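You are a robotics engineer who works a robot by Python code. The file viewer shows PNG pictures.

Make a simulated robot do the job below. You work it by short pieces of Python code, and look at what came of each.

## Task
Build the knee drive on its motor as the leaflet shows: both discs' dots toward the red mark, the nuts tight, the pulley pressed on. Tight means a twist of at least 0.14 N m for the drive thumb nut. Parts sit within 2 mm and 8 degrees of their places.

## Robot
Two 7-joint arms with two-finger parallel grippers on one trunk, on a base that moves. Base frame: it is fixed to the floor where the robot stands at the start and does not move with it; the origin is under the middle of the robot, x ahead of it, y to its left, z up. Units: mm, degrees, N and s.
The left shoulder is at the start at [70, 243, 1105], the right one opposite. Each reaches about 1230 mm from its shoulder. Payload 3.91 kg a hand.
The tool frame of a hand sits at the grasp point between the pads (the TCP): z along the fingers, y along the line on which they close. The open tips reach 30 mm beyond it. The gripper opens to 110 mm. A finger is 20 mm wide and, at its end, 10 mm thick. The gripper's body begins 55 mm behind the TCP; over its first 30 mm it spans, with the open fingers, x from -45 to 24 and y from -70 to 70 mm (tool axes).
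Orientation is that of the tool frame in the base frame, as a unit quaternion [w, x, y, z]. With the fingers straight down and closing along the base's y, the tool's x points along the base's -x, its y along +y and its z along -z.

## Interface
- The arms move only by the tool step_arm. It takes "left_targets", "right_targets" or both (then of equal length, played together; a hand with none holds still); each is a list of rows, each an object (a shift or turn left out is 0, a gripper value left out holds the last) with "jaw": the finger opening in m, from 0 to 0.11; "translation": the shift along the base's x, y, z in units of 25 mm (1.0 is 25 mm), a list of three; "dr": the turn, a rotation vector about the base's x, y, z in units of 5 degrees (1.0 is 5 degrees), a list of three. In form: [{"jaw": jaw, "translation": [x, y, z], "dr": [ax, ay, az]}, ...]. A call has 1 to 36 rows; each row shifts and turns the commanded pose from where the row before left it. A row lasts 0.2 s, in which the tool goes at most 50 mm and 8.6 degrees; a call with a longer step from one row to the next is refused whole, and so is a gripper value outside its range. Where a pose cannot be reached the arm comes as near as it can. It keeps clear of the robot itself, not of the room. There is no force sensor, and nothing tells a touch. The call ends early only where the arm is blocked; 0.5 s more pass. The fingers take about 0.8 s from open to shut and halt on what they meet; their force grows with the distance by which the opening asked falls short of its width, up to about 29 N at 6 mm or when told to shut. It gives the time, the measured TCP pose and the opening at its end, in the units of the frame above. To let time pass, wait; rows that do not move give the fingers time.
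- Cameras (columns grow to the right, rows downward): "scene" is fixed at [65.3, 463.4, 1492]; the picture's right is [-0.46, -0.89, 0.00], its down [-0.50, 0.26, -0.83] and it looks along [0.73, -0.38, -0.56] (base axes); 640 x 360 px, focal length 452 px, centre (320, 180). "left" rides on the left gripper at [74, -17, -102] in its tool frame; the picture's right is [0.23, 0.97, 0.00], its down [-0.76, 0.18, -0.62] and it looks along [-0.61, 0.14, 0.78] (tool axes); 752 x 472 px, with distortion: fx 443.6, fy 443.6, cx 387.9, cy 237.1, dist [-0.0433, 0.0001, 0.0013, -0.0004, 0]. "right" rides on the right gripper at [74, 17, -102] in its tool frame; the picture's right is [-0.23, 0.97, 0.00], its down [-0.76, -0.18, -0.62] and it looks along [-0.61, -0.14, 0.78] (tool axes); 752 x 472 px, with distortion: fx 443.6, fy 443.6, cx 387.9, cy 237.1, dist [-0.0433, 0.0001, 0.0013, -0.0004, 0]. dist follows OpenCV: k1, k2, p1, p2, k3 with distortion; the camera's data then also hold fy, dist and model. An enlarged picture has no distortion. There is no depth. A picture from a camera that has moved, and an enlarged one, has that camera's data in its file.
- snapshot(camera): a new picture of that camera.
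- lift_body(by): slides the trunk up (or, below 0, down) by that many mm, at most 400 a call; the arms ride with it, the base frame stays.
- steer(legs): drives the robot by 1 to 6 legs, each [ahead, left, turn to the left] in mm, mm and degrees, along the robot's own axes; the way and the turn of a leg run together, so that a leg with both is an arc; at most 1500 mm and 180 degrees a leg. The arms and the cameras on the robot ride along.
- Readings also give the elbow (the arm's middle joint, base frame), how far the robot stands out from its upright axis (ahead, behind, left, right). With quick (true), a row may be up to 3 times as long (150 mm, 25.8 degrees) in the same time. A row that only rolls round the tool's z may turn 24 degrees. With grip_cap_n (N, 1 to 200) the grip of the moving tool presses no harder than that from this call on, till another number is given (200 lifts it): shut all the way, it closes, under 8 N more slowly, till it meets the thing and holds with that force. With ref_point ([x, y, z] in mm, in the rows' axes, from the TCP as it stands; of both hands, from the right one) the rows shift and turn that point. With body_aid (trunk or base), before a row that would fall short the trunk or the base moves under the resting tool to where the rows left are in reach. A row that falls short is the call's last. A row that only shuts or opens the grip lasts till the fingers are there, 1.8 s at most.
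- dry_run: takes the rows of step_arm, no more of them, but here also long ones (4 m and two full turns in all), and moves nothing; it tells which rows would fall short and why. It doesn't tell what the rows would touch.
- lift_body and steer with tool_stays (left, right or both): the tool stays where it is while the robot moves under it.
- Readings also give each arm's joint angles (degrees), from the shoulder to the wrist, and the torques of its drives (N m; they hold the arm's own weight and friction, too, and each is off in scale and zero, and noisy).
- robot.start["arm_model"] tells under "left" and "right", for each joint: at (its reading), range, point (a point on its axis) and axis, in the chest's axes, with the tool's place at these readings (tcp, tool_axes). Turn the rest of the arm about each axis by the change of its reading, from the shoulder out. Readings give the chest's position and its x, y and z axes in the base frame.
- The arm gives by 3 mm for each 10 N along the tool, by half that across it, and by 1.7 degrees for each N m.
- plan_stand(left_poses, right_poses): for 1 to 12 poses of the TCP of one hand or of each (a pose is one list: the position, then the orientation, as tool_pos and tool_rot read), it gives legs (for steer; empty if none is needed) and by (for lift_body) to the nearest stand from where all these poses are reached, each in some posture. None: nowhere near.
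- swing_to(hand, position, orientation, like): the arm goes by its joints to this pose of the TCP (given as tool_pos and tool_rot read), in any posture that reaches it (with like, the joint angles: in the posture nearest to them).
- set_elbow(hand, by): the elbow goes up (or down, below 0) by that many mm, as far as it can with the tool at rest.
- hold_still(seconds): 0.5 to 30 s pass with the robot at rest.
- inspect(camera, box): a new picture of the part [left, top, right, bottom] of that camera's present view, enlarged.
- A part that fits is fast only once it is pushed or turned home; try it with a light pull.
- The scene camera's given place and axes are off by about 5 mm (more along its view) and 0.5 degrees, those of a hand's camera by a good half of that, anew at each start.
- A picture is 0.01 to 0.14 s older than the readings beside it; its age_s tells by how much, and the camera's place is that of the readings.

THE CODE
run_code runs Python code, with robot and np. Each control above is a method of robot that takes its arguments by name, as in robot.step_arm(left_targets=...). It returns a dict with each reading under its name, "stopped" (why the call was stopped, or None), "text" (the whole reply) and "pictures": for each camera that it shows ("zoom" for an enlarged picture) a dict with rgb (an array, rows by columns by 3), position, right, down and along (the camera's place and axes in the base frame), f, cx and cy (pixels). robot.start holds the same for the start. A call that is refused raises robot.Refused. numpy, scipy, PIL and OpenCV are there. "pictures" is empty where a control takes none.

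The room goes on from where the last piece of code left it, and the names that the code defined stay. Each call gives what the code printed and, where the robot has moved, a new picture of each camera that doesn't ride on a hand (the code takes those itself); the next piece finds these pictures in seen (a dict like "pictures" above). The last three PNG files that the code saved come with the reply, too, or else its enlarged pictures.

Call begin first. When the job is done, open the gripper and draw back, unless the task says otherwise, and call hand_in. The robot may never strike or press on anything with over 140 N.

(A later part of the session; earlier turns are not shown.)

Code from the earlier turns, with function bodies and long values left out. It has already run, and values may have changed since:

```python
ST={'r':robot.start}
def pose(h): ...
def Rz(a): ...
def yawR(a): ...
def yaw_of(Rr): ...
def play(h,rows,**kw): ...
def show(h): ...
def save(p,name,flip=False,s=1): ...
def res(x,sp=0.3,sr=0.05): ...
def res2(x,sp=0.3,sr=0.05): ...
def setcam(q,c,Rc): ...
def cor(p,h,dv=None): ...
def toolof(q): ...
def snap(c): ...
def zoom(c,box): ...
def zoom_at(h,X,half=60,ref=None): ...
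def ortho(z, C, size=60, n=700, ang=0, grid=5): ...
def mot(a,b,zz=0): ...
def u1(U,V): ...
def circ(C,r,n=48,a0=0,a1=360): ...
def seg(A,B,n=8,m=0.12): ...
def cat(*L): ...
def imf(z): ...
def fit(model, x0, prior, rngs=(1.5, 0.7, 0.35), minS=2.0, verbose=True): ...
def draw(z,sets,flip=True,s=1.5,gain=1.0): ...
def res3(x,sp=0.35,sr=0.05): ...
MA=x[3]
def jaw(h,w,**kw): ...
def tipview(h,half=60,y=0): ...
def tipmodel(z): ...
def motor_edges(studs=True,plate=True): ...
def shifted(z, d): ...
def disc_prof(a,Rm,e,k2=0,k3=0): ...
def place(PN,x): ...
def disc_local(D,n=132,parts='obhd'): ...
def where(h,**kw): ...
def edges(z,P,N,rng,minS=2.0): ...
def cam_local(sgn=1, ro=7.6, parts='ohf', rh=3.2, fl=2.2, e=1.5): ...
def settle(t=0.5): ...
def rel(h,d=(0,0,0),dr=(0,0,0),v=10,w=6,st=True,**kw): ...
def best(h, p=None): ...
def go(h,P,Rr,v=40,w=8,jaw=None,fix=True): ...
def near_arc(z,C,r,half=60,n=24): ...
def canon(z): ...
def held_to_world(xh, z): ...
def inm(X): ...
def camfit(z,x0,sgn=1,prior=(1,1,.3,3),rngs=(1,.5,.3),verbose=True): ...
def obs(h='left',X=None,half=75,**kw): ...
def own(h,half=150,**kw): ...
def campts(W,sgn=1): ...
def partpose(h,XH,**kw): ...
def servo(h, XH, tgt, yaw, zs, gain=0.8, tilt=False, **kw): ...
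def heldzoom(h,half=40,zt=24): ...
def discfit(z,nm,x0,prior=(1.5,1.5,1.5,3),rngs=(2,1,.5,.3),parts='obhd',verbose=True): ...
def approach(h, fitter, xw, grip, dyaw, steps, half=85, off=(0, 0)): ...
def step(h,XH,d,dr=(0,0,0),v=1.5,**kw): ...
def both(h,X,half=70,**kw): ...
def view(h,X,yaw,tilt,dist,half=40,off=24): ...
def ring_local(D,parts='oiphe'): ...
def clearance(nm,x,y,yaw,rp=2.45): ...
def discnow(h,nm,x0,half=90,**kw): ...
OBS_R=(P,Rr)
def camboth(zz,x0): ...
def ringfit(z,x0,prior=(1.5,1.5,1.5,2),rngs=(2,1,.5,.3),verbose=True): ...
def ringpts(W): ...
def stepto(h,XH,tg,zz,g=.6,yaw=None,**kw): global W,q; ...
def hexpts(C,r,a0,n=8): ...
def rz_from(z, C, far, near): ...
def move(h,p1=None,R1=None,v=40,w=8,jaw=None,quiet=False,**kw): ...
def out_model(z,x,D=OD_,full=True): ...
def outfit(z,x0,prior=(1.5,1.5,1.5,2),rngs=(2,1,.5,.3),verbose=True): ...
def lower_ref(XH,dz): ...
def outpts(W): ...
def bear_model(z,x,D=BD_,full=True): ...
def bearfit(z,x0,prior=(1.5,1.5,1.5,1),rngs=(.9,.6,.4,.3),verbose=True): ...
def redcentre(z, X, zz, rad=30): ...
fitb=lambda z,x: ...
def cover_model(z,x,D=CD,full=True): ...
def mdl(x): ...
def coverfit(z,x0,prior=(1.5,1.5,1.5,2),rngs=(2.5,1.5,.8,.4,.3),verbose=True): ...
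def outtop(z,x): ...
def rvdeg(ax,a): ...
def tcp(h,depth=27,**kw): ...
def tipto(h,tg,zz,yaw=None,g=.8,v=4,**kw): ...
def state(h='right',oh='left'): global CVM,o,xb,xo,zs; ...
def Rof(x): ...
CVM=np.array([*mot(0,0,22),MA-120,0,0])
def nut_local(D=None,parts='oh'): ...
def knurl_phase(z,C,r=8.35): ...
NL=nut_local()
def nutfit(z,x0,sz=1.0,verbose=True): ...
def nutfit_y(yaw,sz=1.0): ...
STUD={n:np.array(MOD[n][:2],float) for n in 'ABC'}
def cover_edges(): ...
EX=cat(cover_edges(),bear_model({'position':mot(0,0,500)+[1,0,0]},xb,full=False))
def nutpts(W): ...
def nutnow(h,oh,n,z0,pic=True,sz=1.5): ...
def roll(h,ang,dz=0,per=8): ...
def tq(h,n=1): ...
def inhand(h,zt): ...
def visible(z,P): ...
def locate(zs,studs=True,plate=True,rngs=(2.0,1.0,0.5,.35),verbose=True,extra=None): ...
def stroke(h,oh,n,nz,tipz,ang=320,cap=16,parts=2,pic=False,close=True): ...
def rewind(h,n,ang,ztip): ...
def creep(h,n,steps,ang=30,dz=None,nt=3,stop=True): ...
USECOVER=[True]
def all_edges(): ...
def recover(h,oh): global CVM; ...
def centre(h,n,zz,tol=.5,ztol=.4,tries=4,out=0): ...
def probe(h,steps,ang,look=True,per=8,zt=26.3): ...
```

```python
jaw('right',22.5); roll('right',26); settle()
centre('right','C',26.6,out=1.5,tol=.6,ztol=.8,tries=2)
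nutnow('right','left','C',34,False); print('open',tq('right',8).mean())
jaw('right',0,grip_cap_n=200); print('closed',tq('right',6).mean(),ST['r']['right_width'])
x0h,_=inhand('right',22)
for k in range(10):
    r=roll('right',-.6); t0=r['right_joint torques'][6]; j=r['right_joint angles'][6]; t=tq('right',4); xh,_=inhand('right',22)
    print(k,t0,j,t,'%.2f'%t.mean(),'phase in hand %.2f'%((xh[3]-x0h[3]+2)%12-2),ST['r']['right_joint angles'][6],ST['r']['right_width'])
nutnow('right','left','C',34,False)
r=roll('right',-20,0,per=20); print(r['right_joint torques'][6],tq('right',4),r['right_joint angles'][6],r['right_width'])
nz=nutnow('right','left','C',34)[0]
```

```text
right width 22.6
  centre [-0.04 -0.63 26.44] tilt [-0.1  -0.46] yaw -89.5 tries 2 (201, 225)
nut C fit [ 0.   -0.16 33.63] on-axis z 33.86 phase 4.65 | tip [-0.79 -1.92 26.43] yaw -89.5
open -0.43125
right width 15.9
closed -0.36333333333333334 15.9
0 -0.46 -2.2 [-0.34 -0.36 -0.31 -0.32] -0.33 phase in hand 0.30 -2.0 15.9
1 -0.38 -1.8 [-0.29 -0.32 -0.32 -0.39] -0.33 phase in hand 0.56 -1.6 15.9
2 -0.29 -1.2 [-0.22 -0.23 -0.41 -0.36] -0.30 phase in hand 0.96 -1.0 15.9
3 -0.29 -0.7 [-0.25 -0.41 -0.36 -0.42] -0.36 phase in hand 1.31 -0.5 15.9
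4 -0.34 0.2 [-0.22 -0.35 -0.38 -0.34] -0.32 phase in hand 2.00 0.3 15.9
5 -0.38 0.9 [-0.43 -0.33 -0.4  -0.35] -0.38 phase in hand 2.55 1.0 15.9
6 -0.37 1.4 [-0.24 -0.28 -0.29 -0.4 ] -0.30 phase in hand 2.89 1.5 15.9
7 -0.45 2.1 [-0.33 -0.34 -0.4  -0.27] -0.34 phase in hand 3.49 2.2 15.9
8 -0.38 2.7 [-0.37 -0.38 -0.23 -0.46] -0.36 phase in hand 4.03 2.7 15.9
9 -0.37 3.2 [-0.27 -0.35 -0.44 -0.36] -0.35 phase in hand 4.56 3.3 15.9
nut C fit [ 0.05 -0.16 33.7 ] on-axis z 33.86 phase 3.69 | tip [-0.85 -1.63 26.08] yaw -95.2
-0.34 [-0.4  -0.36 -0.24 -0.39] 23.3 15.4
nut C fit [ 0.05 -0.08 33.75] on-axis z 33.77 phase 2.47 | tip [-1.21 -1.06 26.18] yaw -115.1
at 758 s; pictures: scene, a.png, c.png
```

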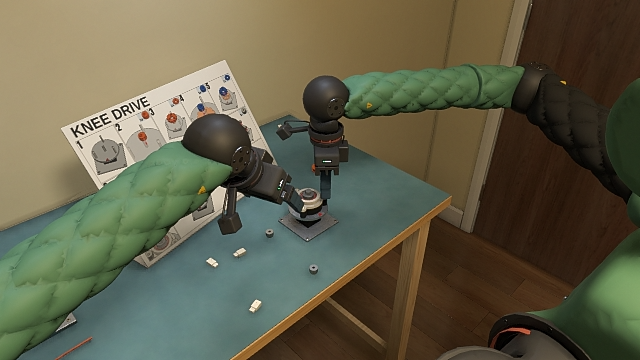

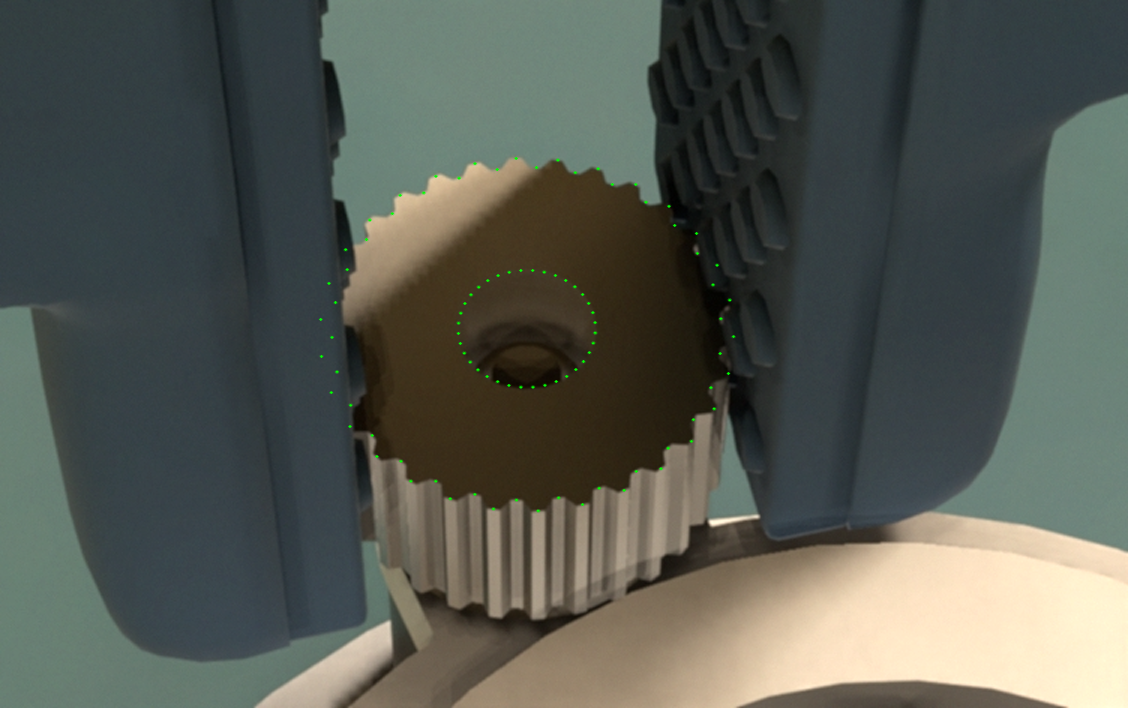

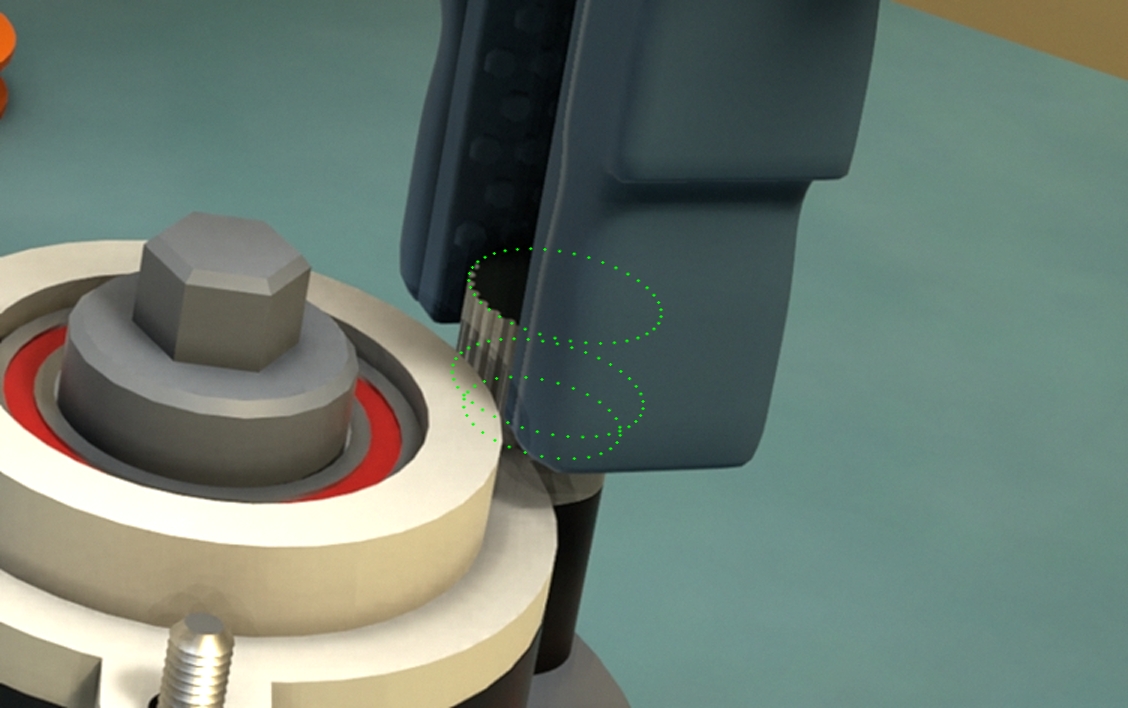

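```python
def jt(h,n=3):
    v=[]
    for i in range(n): settle(); v.append(ST['r'][h+'_joint torques'])
    return np.mean(v,0)
def rep(tag):
    m,yw,q=tcp('right',29.5); xh,_=inhand('right',22); print(tag,'t',ST['r']['time'],'tip z %.2f'%m[2],'nut in hand',xh,np.array(ST['r']['right_joint torques']),ST['r']['right_width'])
rep('start')
for k in range(3):
    rel('right',(0,0,1.5),st=False); rep('pull'); settle(1.0); rep('  +1s'); settle(2.0); rep('  +3s')
```

```text
start t 758.2 tip z 26.19 nut in hand [ -1.34   0.23 -22.21   2.56] [51.24  2.37 22.28 -6.78 -0.83  0.58 -0.39] 15.4
pull t 758.6 tip z 26.21 nut in hand [ -1.39   0.23 -22.15   2.73] [55.19  2.68 24.14 -6.56 -0.75  0.84 -0.24] 15.4
  +1s t 759.6 tip z 26.19 nut in hand [ -1.3    0.2  -22.28   2.5 ] [53.33  3.86 24.46 -6.4  -0.73  0.48 -0.41] 15.4
  +3s t 761.6 tip z 26.18 nut in hand [ -1.32   0.22 -22.24   2.52] [54.26  2.88 24.45 -5.63 -0.77  0.51 -0.26] 15.4
pull t 762.0 tip z 26.19 nut in hand [ -1.28   0.2  -22.33   2.48] [55.72  3.26 25.68 -6.23 -0.72  0.42 -0.32] 15.4
  +1s t 763.0 tip z 26.25 nut in hand [ -1.34   0.22 -22.24   2.67] [55.74  2.78 25.23 -6.82 -0.64  0.72 -0.48] 15.4
  +3s t 765.0 tip z 26.24 nut in hand [ -1.29   0.21 -22.37   2.49] [54.95  4.01 25.89 -6.09 -0.58  0.32 -0.43] 15.4
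pull t 765.4 tip z 26.29 nut in hand [ -1.34   0.21 -22.32   2.58] [58.94  4.14 27.83 -6.1  -0.66  0.65 -0.39] 15.4
  +1s t 766.4 tip z 26.35 nut in hand [ -1.35   0.22 -22.35   2.52] [58.47  3.12 27.18 -6.23 -0.72  0.61 -0.41] 15.4
  +3s t 768.4 tip z 26.42 nut in hand [ -1.37   0.23 -22.39   2.43] [58.    3.68 27.43 -5.58 -0.71  0.54 -0.45] 15.4
at 768 s; pictures: scene, 2075_zoom.png, 2078_zoom.png, 2080_zoom.png
```

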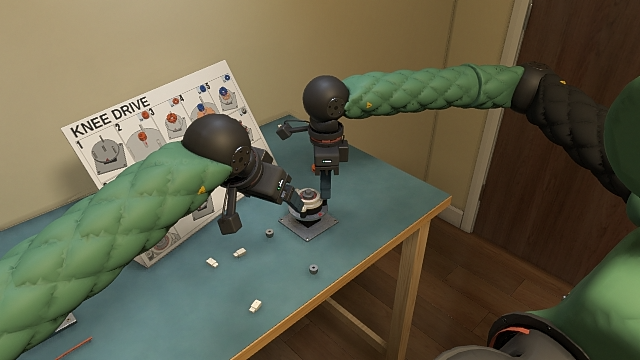

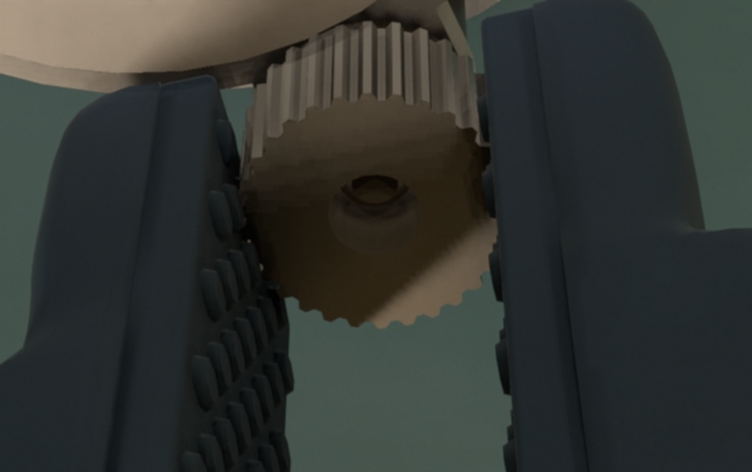

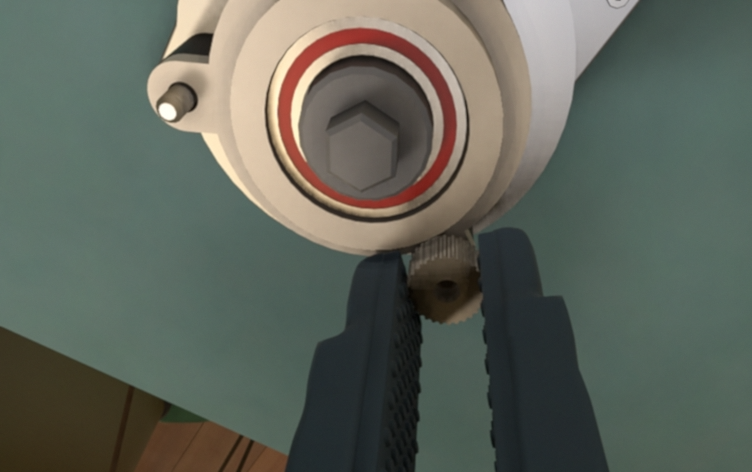

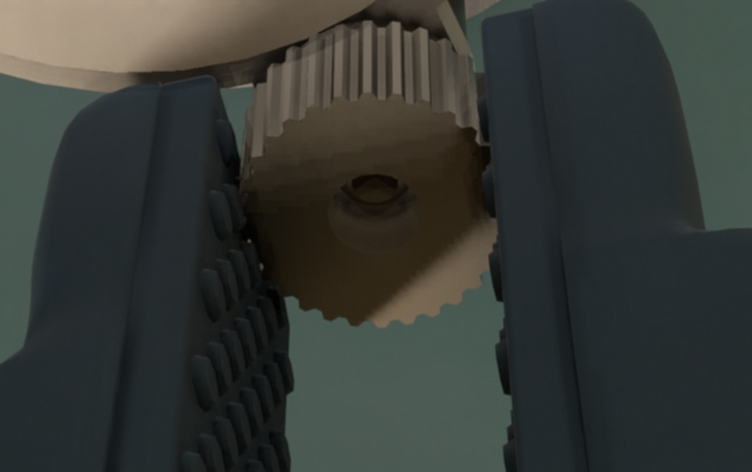

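```python
for k in range(4):
    rel('right',(0,0,1.2),st=False); rep('pull'); settle(1.0); rep('  +1s')
    if tcp('right',29.5)[0][2]>28: break
print(jt('right'))
save(zoom_at('left',mot(0,0,10),75),'a.png',True)
```

```text
pull t 768.8 tip z 26.43 nut in hand [ -1.37   0.22 -22.4    2.41] [59.43  2.75 28.78 -7.19 -0.5   0.76 -0.4 ] 15.4
  +1s t 769.8 tip z 26.77 nut in hand [ -1.43   0.21 -22.63   2.3 ] [59.33  3.56 28.71 -6.6  -0.49  0.76 -0.31] 15.4
pull t 770.3 tip z 27.58 nut in hand [ -1.46   0.25 -23.44   2.13] [59.96  3.23 28.46 -6.27 -0.54  0.73 -0.31] 15.5
  +1s t 771.3 tip z 28.15 nut in hand [  0.42   0.46 -22.3   10.49] [58.95  3.04 28.03 -6.52 -0.57  0.65 -0.34] 15.4
[58.79  3.5  28.24 -6.22 -0.55  0.69 -0.35]
at 773 s; pictures: scene, a.png
```

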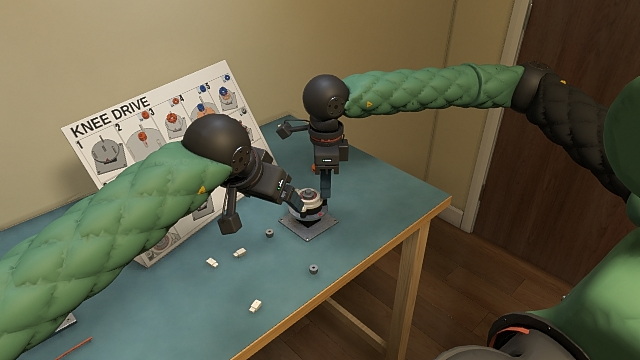

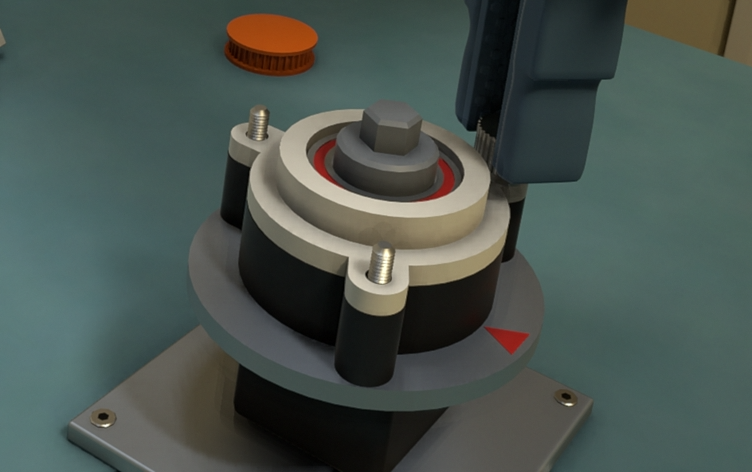

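```python
rel('right',(0,0,-4.5),v=3); jaw('right',22.5); roll('right',27); settle()
centre('right','C',26.8,out=1.5,tol=.6,ztol=.8,tries=3)
nutnow('right','left','C',34,False); b0=tq('right',16).mean(); print('open',b0)
jaw('right',0,grip_cap_n=200); settle()
def sweep(h,N,ang,b0,nt=6,zt=22,sg=1):
    x0h,_=inhand(h,zt); cum=0; out=[]
    for k in range(N):
        roll(h,-ang); t=tq(h,nt); xh,_=inhand(h,zt); sl=(xh[3]-x0h[3]+6)%12-6; cum+=sl; x0h=xh
        out.append((sg*(t.mean()-b0),cum,ST['r'][h+'_width']))
    out=np.array(out); print('torque',np.round(out[:,0],2)); print('nut turned',np.round(ang*np.arange(1,N+1)-out[:,1],1)); print('width',out[:,2]); return out
SW=sweep('right',38,.8,b0)
nz=nutnow('right','left','C',34)[0]
```

```text
right width 22.4
  centre [-0.15 -0.27 27.27] tilt [-0.43 -0.29] yaw -88.3 tries 3 (201, 226)
nut C fit [ 0.13 -0.07 33.76] on-axis z 33.76 phase 2.42 | tip [-0.88 -1.55 27.29] yaw -88.3
open -0.40437500000000004
right width 15.7
torque [ 0.05  0.06  0.06  0.05  0.06  0.1   0.06  0.04  0.07  0.04  0.03  0.01  0.03  0.02  0.01  0.02  0.03  0.06 -0.02  0.03  0.04  0.03  0.02  0.01  0.04 -0.01
 -0.04 -0.02 -0.01 -0.04  0.01 -0.04  0.01  0.05  0.07  0.07  0.07  0.09]
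nut turned [0.6 0.8 1.3 1.4 1.8 2.  2.3 2.5 2.8 2.8 3.  3.1 3.3 3.3 3.5 3.3 3.4 3.7 3.6 3.5 3.5 3.5 3.3 3.3 3.5 3.2 2.8 2.8 2.4 2.7 2.9 3.  3.1 3.3 3.6 3.7 3.9 4.2]
width [15.7 15.7 15.7 15.7 15.7 15.7 15.8 15.8 15.8 15.8 15.8 15.8 15.8 15.8 15.8 15.8 15.8 15.8 15.7 15.7 15.7 15.7 15.8 15.8 15.7 15.5 15.5 15.4 15.5 15.4 15.4
 15.4 15.4 15.4 15.4 15.4 15.4 15.4]
nut C fit [ 0.19  0.23 33.71] on-axis z 33.25 phase 10.33 | tip [-1.5  -1.01 26.98] yaw -118.8
at 922 s; pictures: scene, a.png, c.png
```

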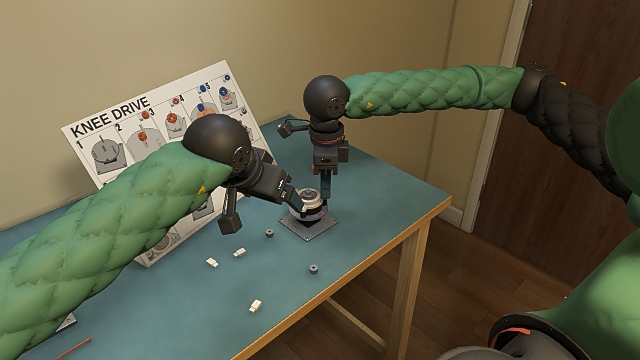

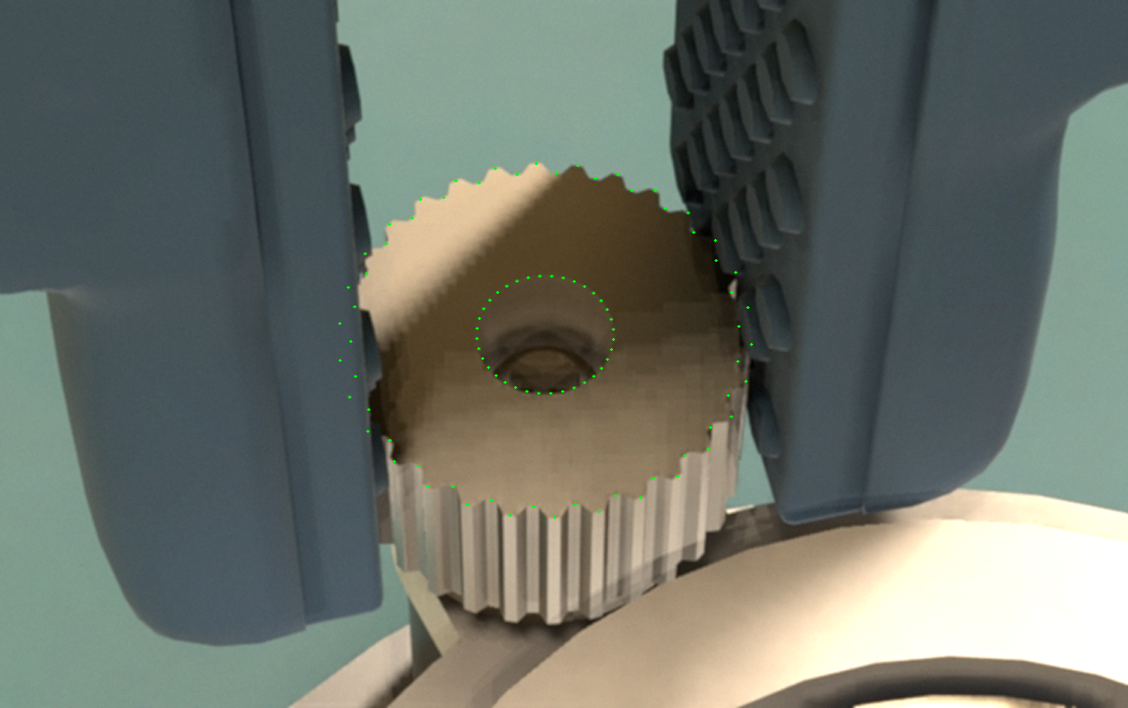

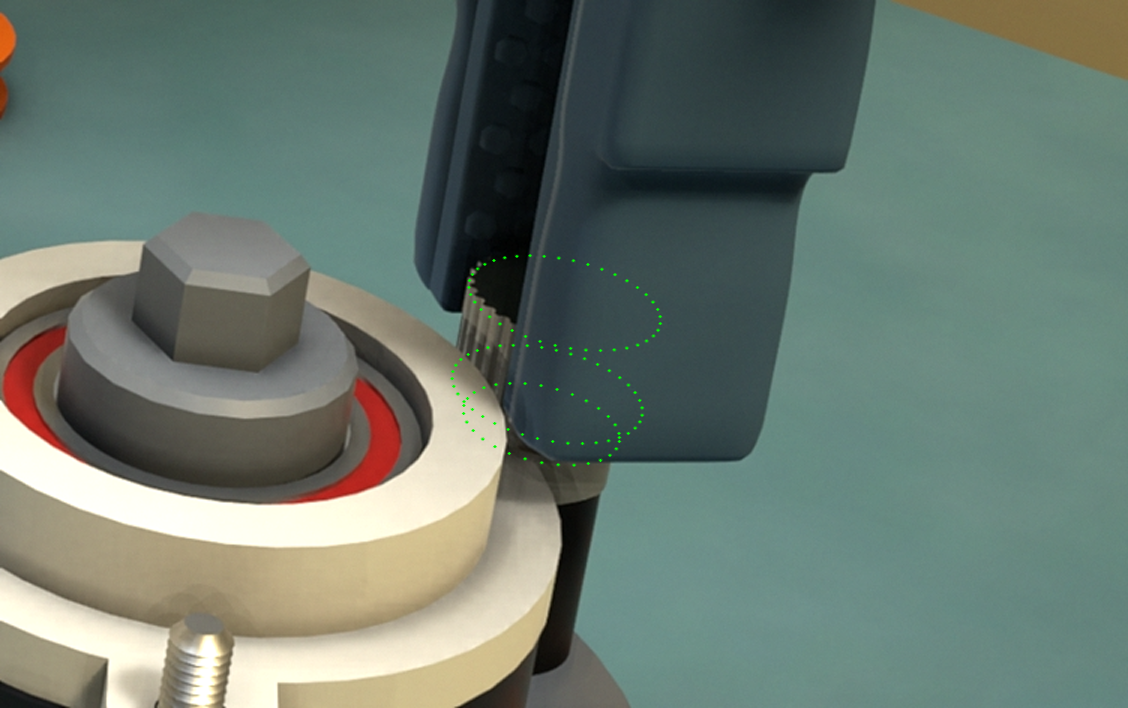

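```python
import inspect as _i
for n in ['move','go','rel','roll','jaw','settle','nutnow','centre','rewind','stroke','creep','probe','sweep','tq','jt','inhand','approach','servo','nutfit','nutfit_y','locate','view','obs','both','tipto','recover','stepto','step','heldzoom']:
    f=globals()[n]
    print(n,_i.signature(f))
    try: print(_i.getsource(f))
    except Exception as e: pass
show()
```

```text
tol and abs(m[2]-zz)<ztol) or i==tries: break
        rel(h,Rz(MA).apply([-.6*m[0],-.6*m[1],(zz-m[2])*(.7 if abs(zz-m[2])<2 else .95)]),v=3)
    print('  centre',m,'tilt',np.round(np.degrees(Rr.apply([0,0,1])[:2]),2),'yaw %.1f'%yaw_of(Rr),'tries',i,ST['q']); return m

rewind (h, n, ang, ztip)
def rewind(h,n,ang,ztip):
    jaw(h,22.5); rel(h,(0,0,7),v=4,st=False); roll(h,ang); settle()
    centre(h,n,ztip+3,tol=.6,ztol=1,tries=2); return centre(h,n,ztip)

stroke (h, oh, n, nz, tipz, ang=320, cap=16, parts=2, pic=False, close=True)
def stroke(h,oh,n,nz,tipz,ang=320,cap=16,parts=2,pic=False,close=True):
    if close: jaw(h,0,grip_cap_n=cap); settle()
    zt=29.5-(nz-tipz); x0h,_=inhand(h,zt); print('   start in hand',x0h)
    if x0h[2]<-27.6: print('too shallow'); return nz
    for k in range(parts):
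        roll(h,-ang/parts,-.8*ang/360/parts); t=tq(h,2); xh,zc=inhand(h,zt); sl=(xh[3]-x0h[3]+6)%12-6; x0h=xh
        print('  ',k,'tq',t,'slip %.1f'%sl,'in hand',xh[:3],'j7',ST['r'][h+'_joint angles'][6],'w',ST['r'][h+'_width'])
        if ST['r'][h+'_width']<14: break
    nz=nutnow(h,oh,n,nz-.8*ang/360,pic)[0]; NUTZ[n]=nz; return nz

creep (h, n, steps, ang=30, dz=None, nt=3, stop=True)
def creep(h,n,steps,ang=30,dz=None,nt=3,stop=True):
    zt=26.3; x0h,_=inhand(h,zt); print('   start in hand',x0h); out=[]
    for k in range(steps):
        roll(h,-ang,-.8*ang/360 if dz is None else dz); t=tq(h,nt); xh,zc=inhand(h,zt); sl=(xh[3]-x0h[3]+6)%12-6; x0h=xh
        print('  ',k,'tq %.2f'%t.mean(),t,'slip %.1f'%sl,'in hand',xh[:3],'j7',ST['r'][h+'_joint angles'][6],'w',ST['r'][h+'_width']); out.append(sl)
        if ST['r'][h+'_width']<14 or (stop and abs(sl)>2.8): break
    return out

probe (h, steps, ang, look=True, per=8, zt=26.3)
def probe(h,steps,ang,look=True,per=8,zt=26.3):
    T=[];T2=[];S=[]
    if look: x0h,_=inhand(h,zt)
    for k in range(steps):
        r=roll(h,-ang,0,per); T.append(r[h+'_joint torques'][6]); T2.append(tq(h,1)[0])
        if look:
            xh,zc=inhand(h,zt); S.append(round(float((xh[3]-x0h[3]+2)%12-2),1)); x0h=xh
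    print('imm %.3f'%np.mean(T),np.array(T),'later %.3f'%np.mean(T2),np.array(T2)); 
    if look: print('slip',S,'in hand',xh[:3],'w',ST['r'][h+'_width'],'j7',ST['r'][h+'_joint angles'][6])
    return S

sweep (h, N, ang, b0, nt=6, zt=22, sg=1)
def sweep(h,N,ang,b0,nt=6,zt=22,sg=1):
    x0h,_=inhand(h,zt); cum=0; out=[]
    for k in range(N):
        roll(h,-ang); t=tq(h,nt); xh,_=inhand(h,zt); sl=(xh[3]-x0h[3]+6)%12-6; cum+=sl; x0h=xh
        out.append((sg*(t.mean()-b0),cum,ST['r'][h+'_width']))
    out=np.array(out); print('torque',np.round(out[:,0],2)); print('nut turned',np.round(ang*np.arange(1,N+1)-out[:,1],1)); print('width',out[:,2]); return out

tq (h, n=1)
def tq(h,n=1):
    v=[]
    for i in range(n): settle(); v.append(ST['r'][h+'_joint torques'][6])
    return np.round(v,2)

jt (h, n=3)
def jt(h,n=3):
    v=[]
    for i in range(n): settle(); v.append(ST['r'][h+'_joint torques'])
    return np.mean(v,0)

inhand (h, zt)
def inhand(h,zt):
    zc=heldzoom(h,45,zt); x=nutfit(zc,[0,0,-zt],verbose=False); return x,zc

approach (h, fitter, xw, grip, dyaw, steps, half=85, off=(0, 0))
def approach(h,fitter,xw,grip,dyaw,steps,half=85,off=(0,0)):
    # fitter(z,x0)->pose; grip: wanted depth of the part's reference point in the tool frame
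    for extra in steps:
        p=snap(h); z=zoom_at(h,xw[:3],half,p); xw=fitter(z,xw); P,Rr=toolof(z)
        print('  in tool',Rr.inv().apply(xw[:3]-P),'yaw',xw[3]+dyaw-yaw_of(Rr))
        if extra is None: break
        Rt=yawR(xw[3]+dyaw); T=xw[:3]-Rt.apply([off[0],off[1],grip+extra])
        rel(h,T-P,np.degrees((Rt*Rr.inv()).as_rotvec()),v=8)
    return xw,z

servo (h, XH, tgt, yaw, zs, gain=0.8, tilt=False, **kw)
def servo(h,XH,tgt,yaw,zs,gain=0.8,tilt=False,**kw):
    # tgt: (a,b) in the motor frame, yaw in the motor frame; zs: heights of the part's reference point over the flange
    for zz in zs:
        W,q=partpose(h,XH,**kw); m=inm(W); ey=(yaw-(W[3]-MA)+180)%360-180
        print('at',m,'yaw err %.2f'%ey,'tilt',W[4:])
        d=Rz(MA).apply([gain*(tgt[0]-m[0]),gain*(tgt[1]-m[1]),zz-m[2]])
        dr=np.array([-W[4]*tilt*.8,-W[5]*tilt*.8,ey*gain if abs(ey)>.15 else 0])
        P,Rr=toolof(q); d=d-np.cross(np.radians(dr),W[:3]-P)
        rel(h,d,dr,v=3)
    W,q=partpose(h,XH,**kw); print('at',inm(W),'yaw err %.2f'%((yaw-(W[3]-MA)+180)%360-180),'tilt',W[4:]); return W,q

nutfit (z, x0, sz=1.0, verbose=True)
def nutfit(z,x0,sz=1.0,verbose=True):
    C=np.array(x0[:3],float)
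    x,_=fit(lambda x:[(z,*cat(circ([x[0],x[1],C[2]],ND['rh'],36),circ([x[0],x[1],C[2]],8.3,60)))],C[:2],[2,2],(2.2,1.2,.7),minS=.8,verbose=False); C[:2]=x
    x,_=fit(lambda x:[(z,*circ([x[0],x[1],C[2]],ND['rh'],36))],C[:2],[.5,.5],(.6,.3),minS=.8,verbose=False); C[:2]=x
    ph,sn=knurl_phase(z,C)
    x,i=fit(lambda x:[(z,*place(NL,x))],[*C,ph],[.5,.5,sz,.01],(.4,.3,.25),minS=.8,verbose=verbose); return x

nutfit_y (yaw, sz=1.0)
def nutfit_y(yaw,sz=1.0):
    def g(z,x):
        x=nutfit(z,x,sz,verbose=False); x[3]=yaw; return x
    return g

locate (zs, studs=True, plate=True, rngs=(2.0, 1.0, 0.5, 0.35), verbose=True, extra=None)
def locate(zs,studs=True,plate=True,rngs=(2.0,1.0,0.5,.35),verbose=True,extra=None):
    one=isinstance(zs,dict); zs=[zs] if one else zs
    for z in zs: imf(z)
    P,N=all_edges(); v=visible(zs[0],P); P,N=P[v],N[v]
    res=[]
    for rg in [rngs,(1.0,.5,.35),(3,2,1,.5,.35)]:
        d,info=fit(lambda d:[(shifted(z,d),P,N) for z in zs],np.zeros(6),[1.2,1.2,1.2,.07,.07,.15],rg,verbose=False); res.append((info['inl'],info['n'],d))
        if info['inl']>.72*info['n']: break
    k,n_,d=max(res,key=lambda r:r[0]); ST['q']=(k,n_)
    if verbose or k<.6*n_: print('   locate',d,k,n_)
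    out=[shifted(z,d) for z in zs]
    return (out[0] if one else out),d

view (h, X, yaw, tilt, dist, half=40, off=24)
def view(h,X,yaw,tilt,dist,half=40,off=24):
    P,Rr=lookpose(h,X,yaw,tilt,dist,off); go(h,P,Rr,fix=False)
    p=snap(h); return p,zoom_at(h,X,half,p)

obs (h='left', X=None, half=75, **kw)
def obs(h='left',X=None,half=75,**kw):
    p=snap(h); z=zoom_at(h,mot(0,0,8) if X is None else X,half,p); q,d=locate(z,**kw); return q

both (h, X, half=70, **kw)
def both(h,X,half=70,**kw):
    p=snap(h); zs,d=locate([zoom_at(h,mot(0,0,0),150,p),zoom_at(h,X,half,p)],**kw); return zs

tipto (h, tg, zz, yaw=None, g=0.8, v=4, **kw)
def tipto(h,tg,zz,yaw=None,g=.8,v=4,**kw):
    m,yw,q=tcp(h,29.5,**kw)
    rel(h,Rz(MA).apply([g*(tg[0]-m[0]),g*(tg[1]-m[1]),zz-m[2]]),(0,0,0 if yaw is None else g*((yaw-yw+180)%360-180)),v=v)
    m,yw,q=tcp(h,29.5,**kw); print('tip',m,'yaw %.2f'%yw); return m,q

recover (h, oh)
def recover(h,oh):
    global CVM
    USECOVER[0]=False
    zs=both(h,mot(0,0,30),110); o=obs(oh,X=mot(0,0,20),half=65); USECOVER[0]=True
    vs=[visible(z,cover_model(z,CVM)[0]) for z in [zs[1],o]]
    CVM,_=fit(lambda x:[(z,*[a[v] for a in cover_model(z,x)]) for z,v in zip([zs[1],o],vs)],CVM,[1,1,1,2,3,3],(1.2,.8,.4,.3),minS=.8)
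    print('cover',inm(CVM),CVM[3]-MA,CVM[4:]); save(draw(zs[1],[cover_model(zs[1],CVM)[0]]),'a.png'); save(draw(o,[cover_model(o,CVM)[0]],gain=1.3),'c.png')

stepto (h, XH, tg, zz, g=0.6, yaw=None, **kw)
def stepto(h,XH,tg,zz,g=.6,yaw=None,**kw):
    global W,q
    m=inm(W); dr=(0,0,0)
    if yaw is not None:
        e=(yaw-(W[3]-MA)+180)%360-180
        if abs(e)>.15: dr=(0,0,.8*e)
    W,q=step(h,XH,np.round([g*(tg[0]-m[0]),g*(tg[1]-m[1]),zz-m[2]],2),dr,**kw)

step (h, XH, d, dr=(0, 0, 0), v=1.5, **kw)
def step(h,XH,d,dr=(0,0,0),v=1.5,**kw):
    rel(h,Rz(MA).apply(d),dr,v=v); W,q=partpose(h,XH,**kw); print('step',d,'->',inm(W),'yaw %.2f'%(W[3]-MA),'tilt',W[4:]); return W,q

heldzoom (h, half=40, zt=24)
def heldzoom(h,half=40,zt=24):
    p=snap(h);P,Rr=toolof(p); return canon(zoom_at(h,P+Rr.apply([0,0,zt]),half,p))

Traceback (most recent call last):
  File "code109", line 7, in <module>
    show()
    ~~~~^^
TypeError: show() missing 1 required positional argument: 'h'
at 922 s; pictures: none, as the robot has not moved
```

```python
show('right'); show('left')
```

```text
right t 922.0 [756.7  96.2 951. ] yaw -118.5 zax [-0.006, -0.001, -1.0] w 15.4 J [91.6, 21.1, -83.4, 108.9, -86.4, 96.2, 26.7]
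left t 922.0 [ 653.8  260.1 1042.4] yaw -52.6 zax [0.366, -0.476, -0.8] w 90.1 J [105.7, 78.6, -87.6, 139.7, -81.4, 62.7, -169.1]
at 922 s; pictures: none, as the robot has not moved
```

```python
def phase_now(h,n,nz=33.75):
    X=mot(*STUD[n],nz); zs=both(h,X,45,extra=EX,verbose=False); x=nutfit(zs[1],X,.3,verbose=False); return (x[3]-MA)%12,x,zs[1]
jaw('right',22.5); settle()
ph,x,z=phase_now('right','C'); print('phase',ph,inm(x))
for k in range(4):
    roll('right',27); settle()
    jaw('right',0,grip_cap_n=200); settle()
    r=roll('right',-27,0,per=8 if k<2 else 14) if k<2 else play('right',[{'dr':[0,0,-13.5/5]}]*2,quick=True)
    t0=r['right_joint torques'][6]; t=tq('right',2); w=ST['r']['right_width']
    jaw('right',22.5); settle()
    p2,x,z=phase_now('right','C'); print(k,'adv %.1f'%((ph-p2+2)%12-2),'tq',t0,t,'w',w,inm(x),'yaw',yaw_of(pose('right')[1])); ph=p2
save(draw(z,[place(NL,x)[0]],gain=1.5),'a.png')
```

```text
right width 22.2
phase 10.249961162969907 [-17.69 -30.93  33.85]
right width 15.7
right width 22.5
0 adv 0.4 tq -0.36 [-0.3  -0.41] w 15.2 [-17.66 -30.94  33.87] yaw -118.56339967381346
right width 15.6
right width 22.5
1 adv 0.6 tq -0.4 [-0.31 -0.36] w 15.1 [-17.68 -30.92  33.92] yaw -118.66240753046306
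right width 15.7
right width 22.5
2 adv 0.2 tq -0.31 [-0.47 -0.3 ] w 15.4 [-17.67 -30.96  33.9 ] yaw -118.81863225086106
right width 15.8
right width 22.3
3 adv 0.4 tq -0.2 [-0.28 -0.38] w 15.3 [-17.69 -30.96  33.86] yaw -118.5638567077335
at 948 s; pictures: scene, a.png
```

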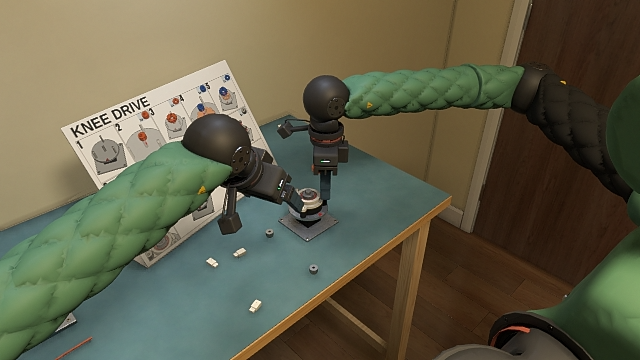

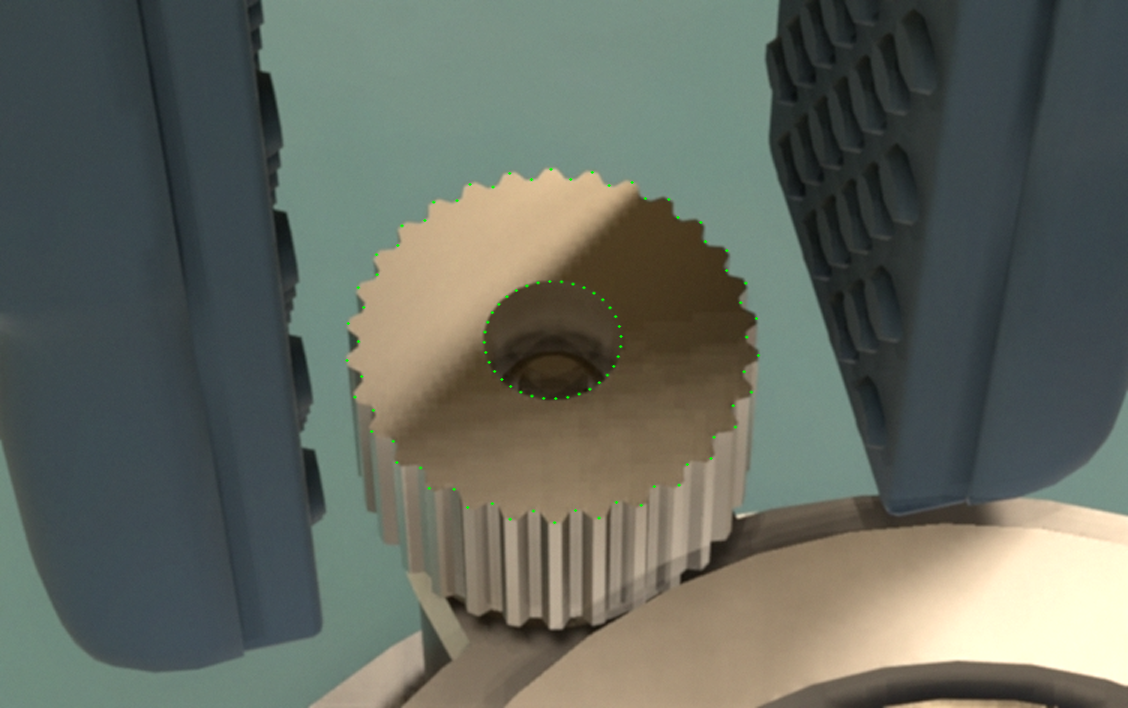

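```python
for k,a in enumerate([19,8,22]):
    roll('right',a); settle()
    jaw('right',0,grip_cap_n=200); settle()
    r=play('right',[{'dr':[0,0,-a/5]}],quick=True)
    t0=r['right_joint torques'][6]; t=tq('right',2); w=ST['r']['right_width']
    jaw('right',22.5); settle()
    p2,x,z=phase_now('right','C'); print(a,'adv %.1f'%((ph-p2+2)%12-2),'tq',t0,t,'w',w,inm(x),'yaw',yaw_of(pose('right')[1])); ph=p2
print(robot.start['text'][:3000])
```

```text
right width 16.0
right width 22.3
19 adv 0.3 tq -0.34 [-0.43 -0.29] w 15.2 [-17.69 -30.97  33.84] yaw -118.66220168030205
right width 15.6
right width 22.4
8 adv 0.2 tq -0.39 [-0.24 -0.33] w 15.6 [-17.73 -30.97  33.77] yaw -118.5638567077335
right width 15.7
right width 22.3
22 adv 0.2 tq -0.23 [-0.37 -0.4 ] w 15.4 [-17.73 -30.98  33.78] yaw -118.91796168134228
time: 0.0
left_tool_pos: [796.7, 311.8, 1176.3]
left_tool_rot: [-0.002, 0.0, 1.0, 0.0]
left_width: 110.0
left_joint angles: [95.1, 47.9, -67.7, 93.9, -84.7, 115.4, -132.1]
left_joint torques: [42.69, -0.21, 16.12, 2.86, 0.6, 0.02, -0.15]
left_elbow: [455.2, 620.2, 1155.4]
right_tool_pos: [723.7, -261.9, 1219.6]
right_tool_rot: [0.001, 0.0, 1.0, 0.001]
right_width: 109.9
right_joint angles: [101.6, 48.3, -70.4, 102.1, -75.8, 115.3, -121.7]
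right_joint torques: [43.61, -2.06, 19.36, -6.16, 0.01, 0.57, -0.34]
right_elbow: [445.1, -622.6, 1195.2]
trunk travel left (down, up): [-550.0, 390.0]
robot x, y, heading: [-4.0, -3.3, 0.4]
stands out: [863.0, 270.0, 716.0, 716.0]
chest position: [10.8, 0.3, 1104.7]
chest axes: [[1.0, 0.0, -0.01], [0.0, 1.0, -0.0002], [0.01, 0.0002, 1.0]]
at 965 s; pictures: scene, 2581_zoom.png, 2592_zoom.png, 2593_zoom.png
```

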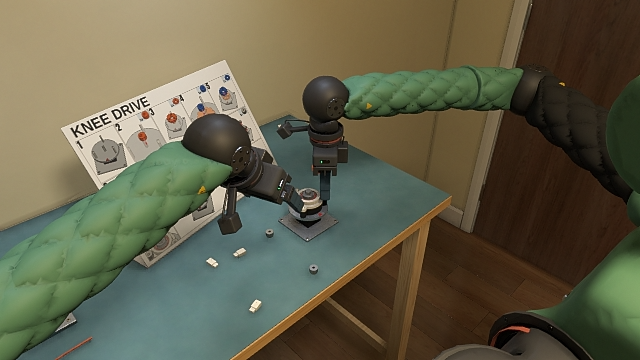

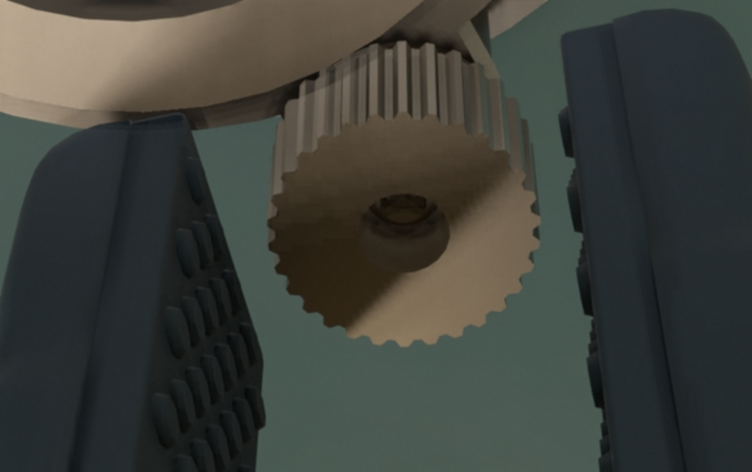

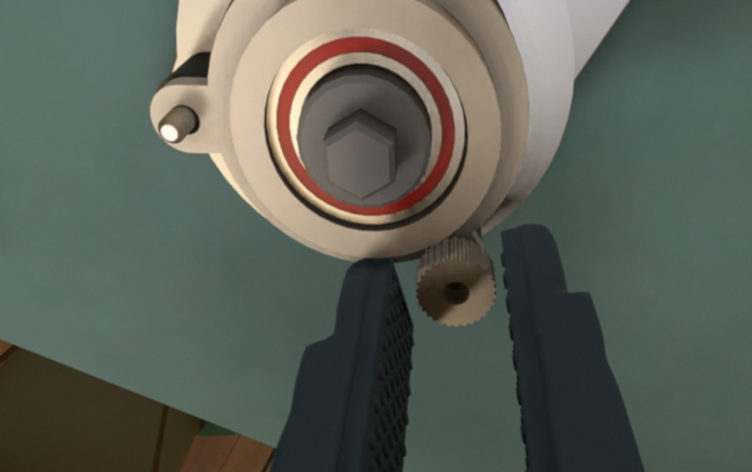

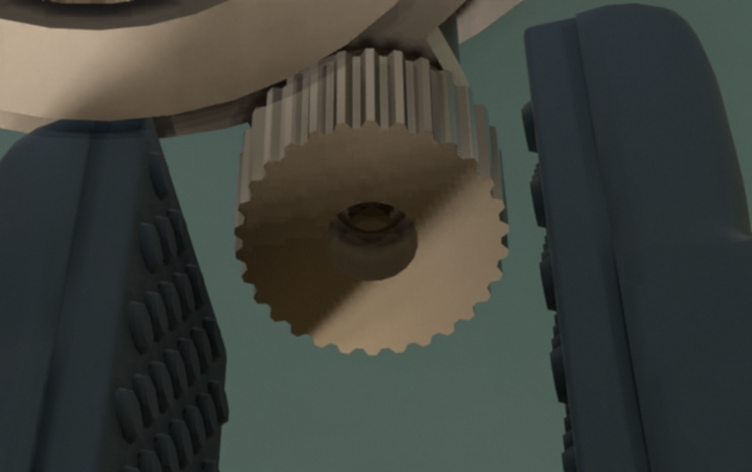

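```python
rel('right',(0,0,25),v=6); rel('right',(0,0,40),v=15)
print(OBS_R[0],yaw_of(OBS_R[1]),OBS_R[1].apply([0,0,1]))
go('right',[740,50,1040],yawR(-60),fix=False,jaw=60)
go('right',[720,40,1040],yawR(20),fix=False)
go('right',*OBS_R,fix=False,jaw=90)
go('left',[720,220,1050],yawR(-10),fix=False,jaw=40)
o=obs('right',X=mot(0,0,20),half=60,extra=EX); save(o['rgb'],'a.png',True) if False else save(draw(o,[cover_model(o,CVM)[0]],gain=1.3),'a.png')
p=snap('left'); save(p['rgb'],'b.png')
```

```text
[ 635.62   20.26 1029.71] 45.00000000000001 [ 0.45  0.45 -0.77]
right t 970.5 [ 739.6   51.6 1041.1] yaw -59.8 zax [-0.004, 0.0, -1.0] w 60.3 J [95.9, 25.3, -79.1, 112.3, -80.0, 100.2, -31.8]
right t 973.5 [ 719.6   37.8 1041.5] yaw 19.9 zax [-0.008, 0.001, -1.0] w 60.3 J [94.8, 26.7, -77.6, 115.3, -79.7, 101.1, -110.0]
right t 976.3 [ 636.    20.4 1028.8] yaw 44.6 zax [0.458, 0.448, -0.768] w 90.3 J [87.8, 38.5, -74.3, 141.7, -114.2, 79.2, -120.7]
left t 978.6 [ 720.2  218.2 1050.5] yaw -10.4 zax [-0.0, -0.004, -1.0] w 40.8 J [112.4, 55.5, -97.3, 124.2, -73.7, 92.0, -122.3]
   locate [-0.08 -0.59 -1.61 -0.06  0.16  0.08] 219 276
at 979 s; pictures: scene, a.png, b.png
```

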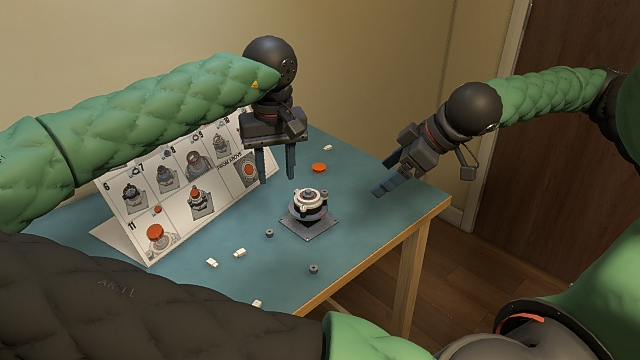

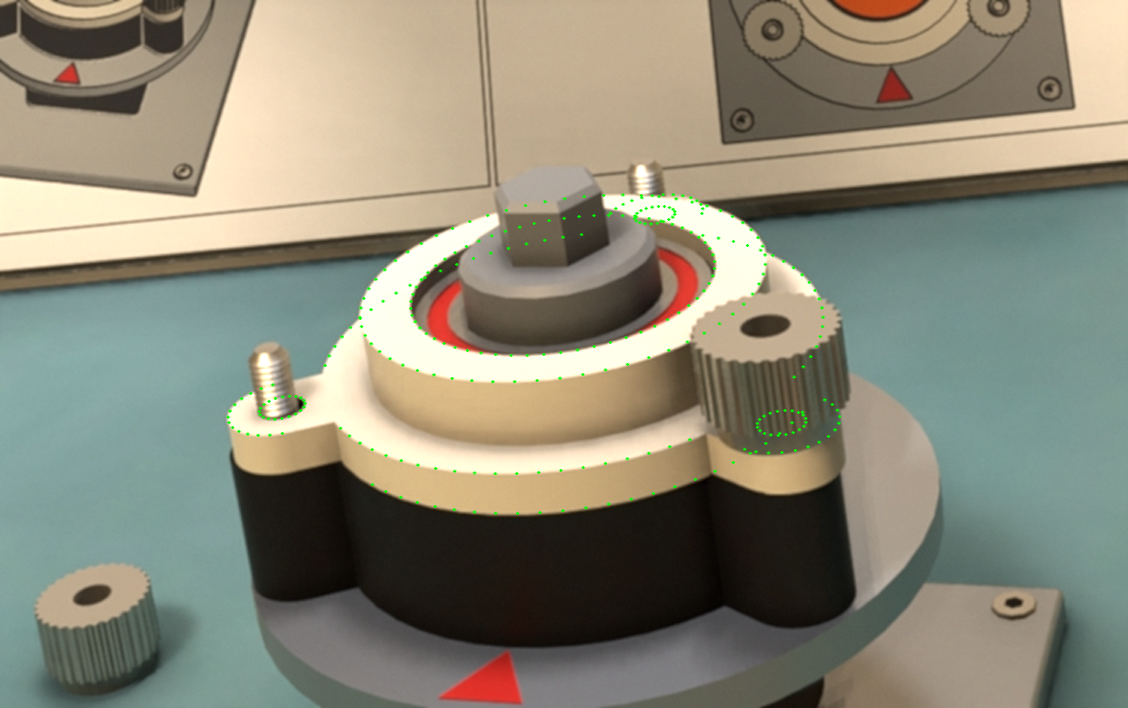

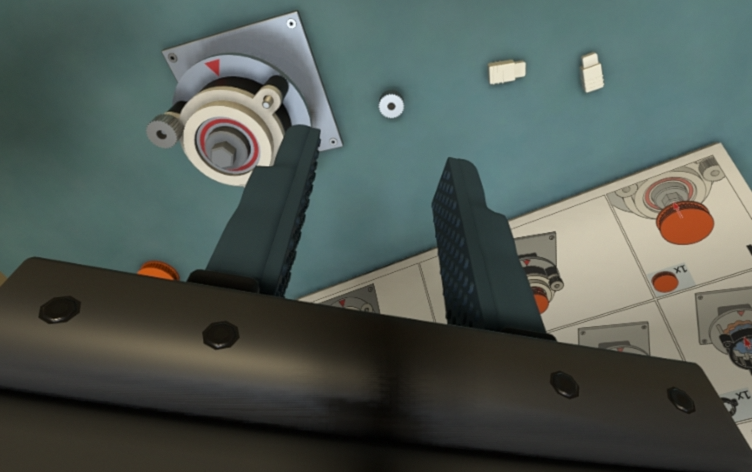

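```python
go('left',[760,225,1020],yawR(45),fix=False,jaw=40)
go('left',[766,222,975],yawR(90),fix=False)
p=snap('left'); z=zoom_at('left',np.array([766,222,863.]),45,p)
xn=nutfit(z,[766,222,862.7]); print(xn); save(draw(z,[place(NL,xn)[0]],gain=1.2),'a.png'); save(p['rgb'],'b.png')
```

```text
left t 980.8 [ 761.8  225.9 1019. ] yaw 45.0 zax [0.001, 0.003, -1.0] w 40.1 J [111.8, 54.1, -102.5, 120.1, -77.0, 88.3, -70.4]
left t 982.8 [764.2 222.2 976.9] yaw 90.0 zax [-0.003, -0.006, -1.0] w 40.1 J [111.2, 53.4, -106.8, 120.5, -79.2, 83.8, -25.2]
fit [765.99 223.43 863.17   6.1 ] inl 31/49/96 med 0.085
[765.99 223.43 863.17   6.1 ]
at 983 s; pictures: scene, a.png, b.png
```

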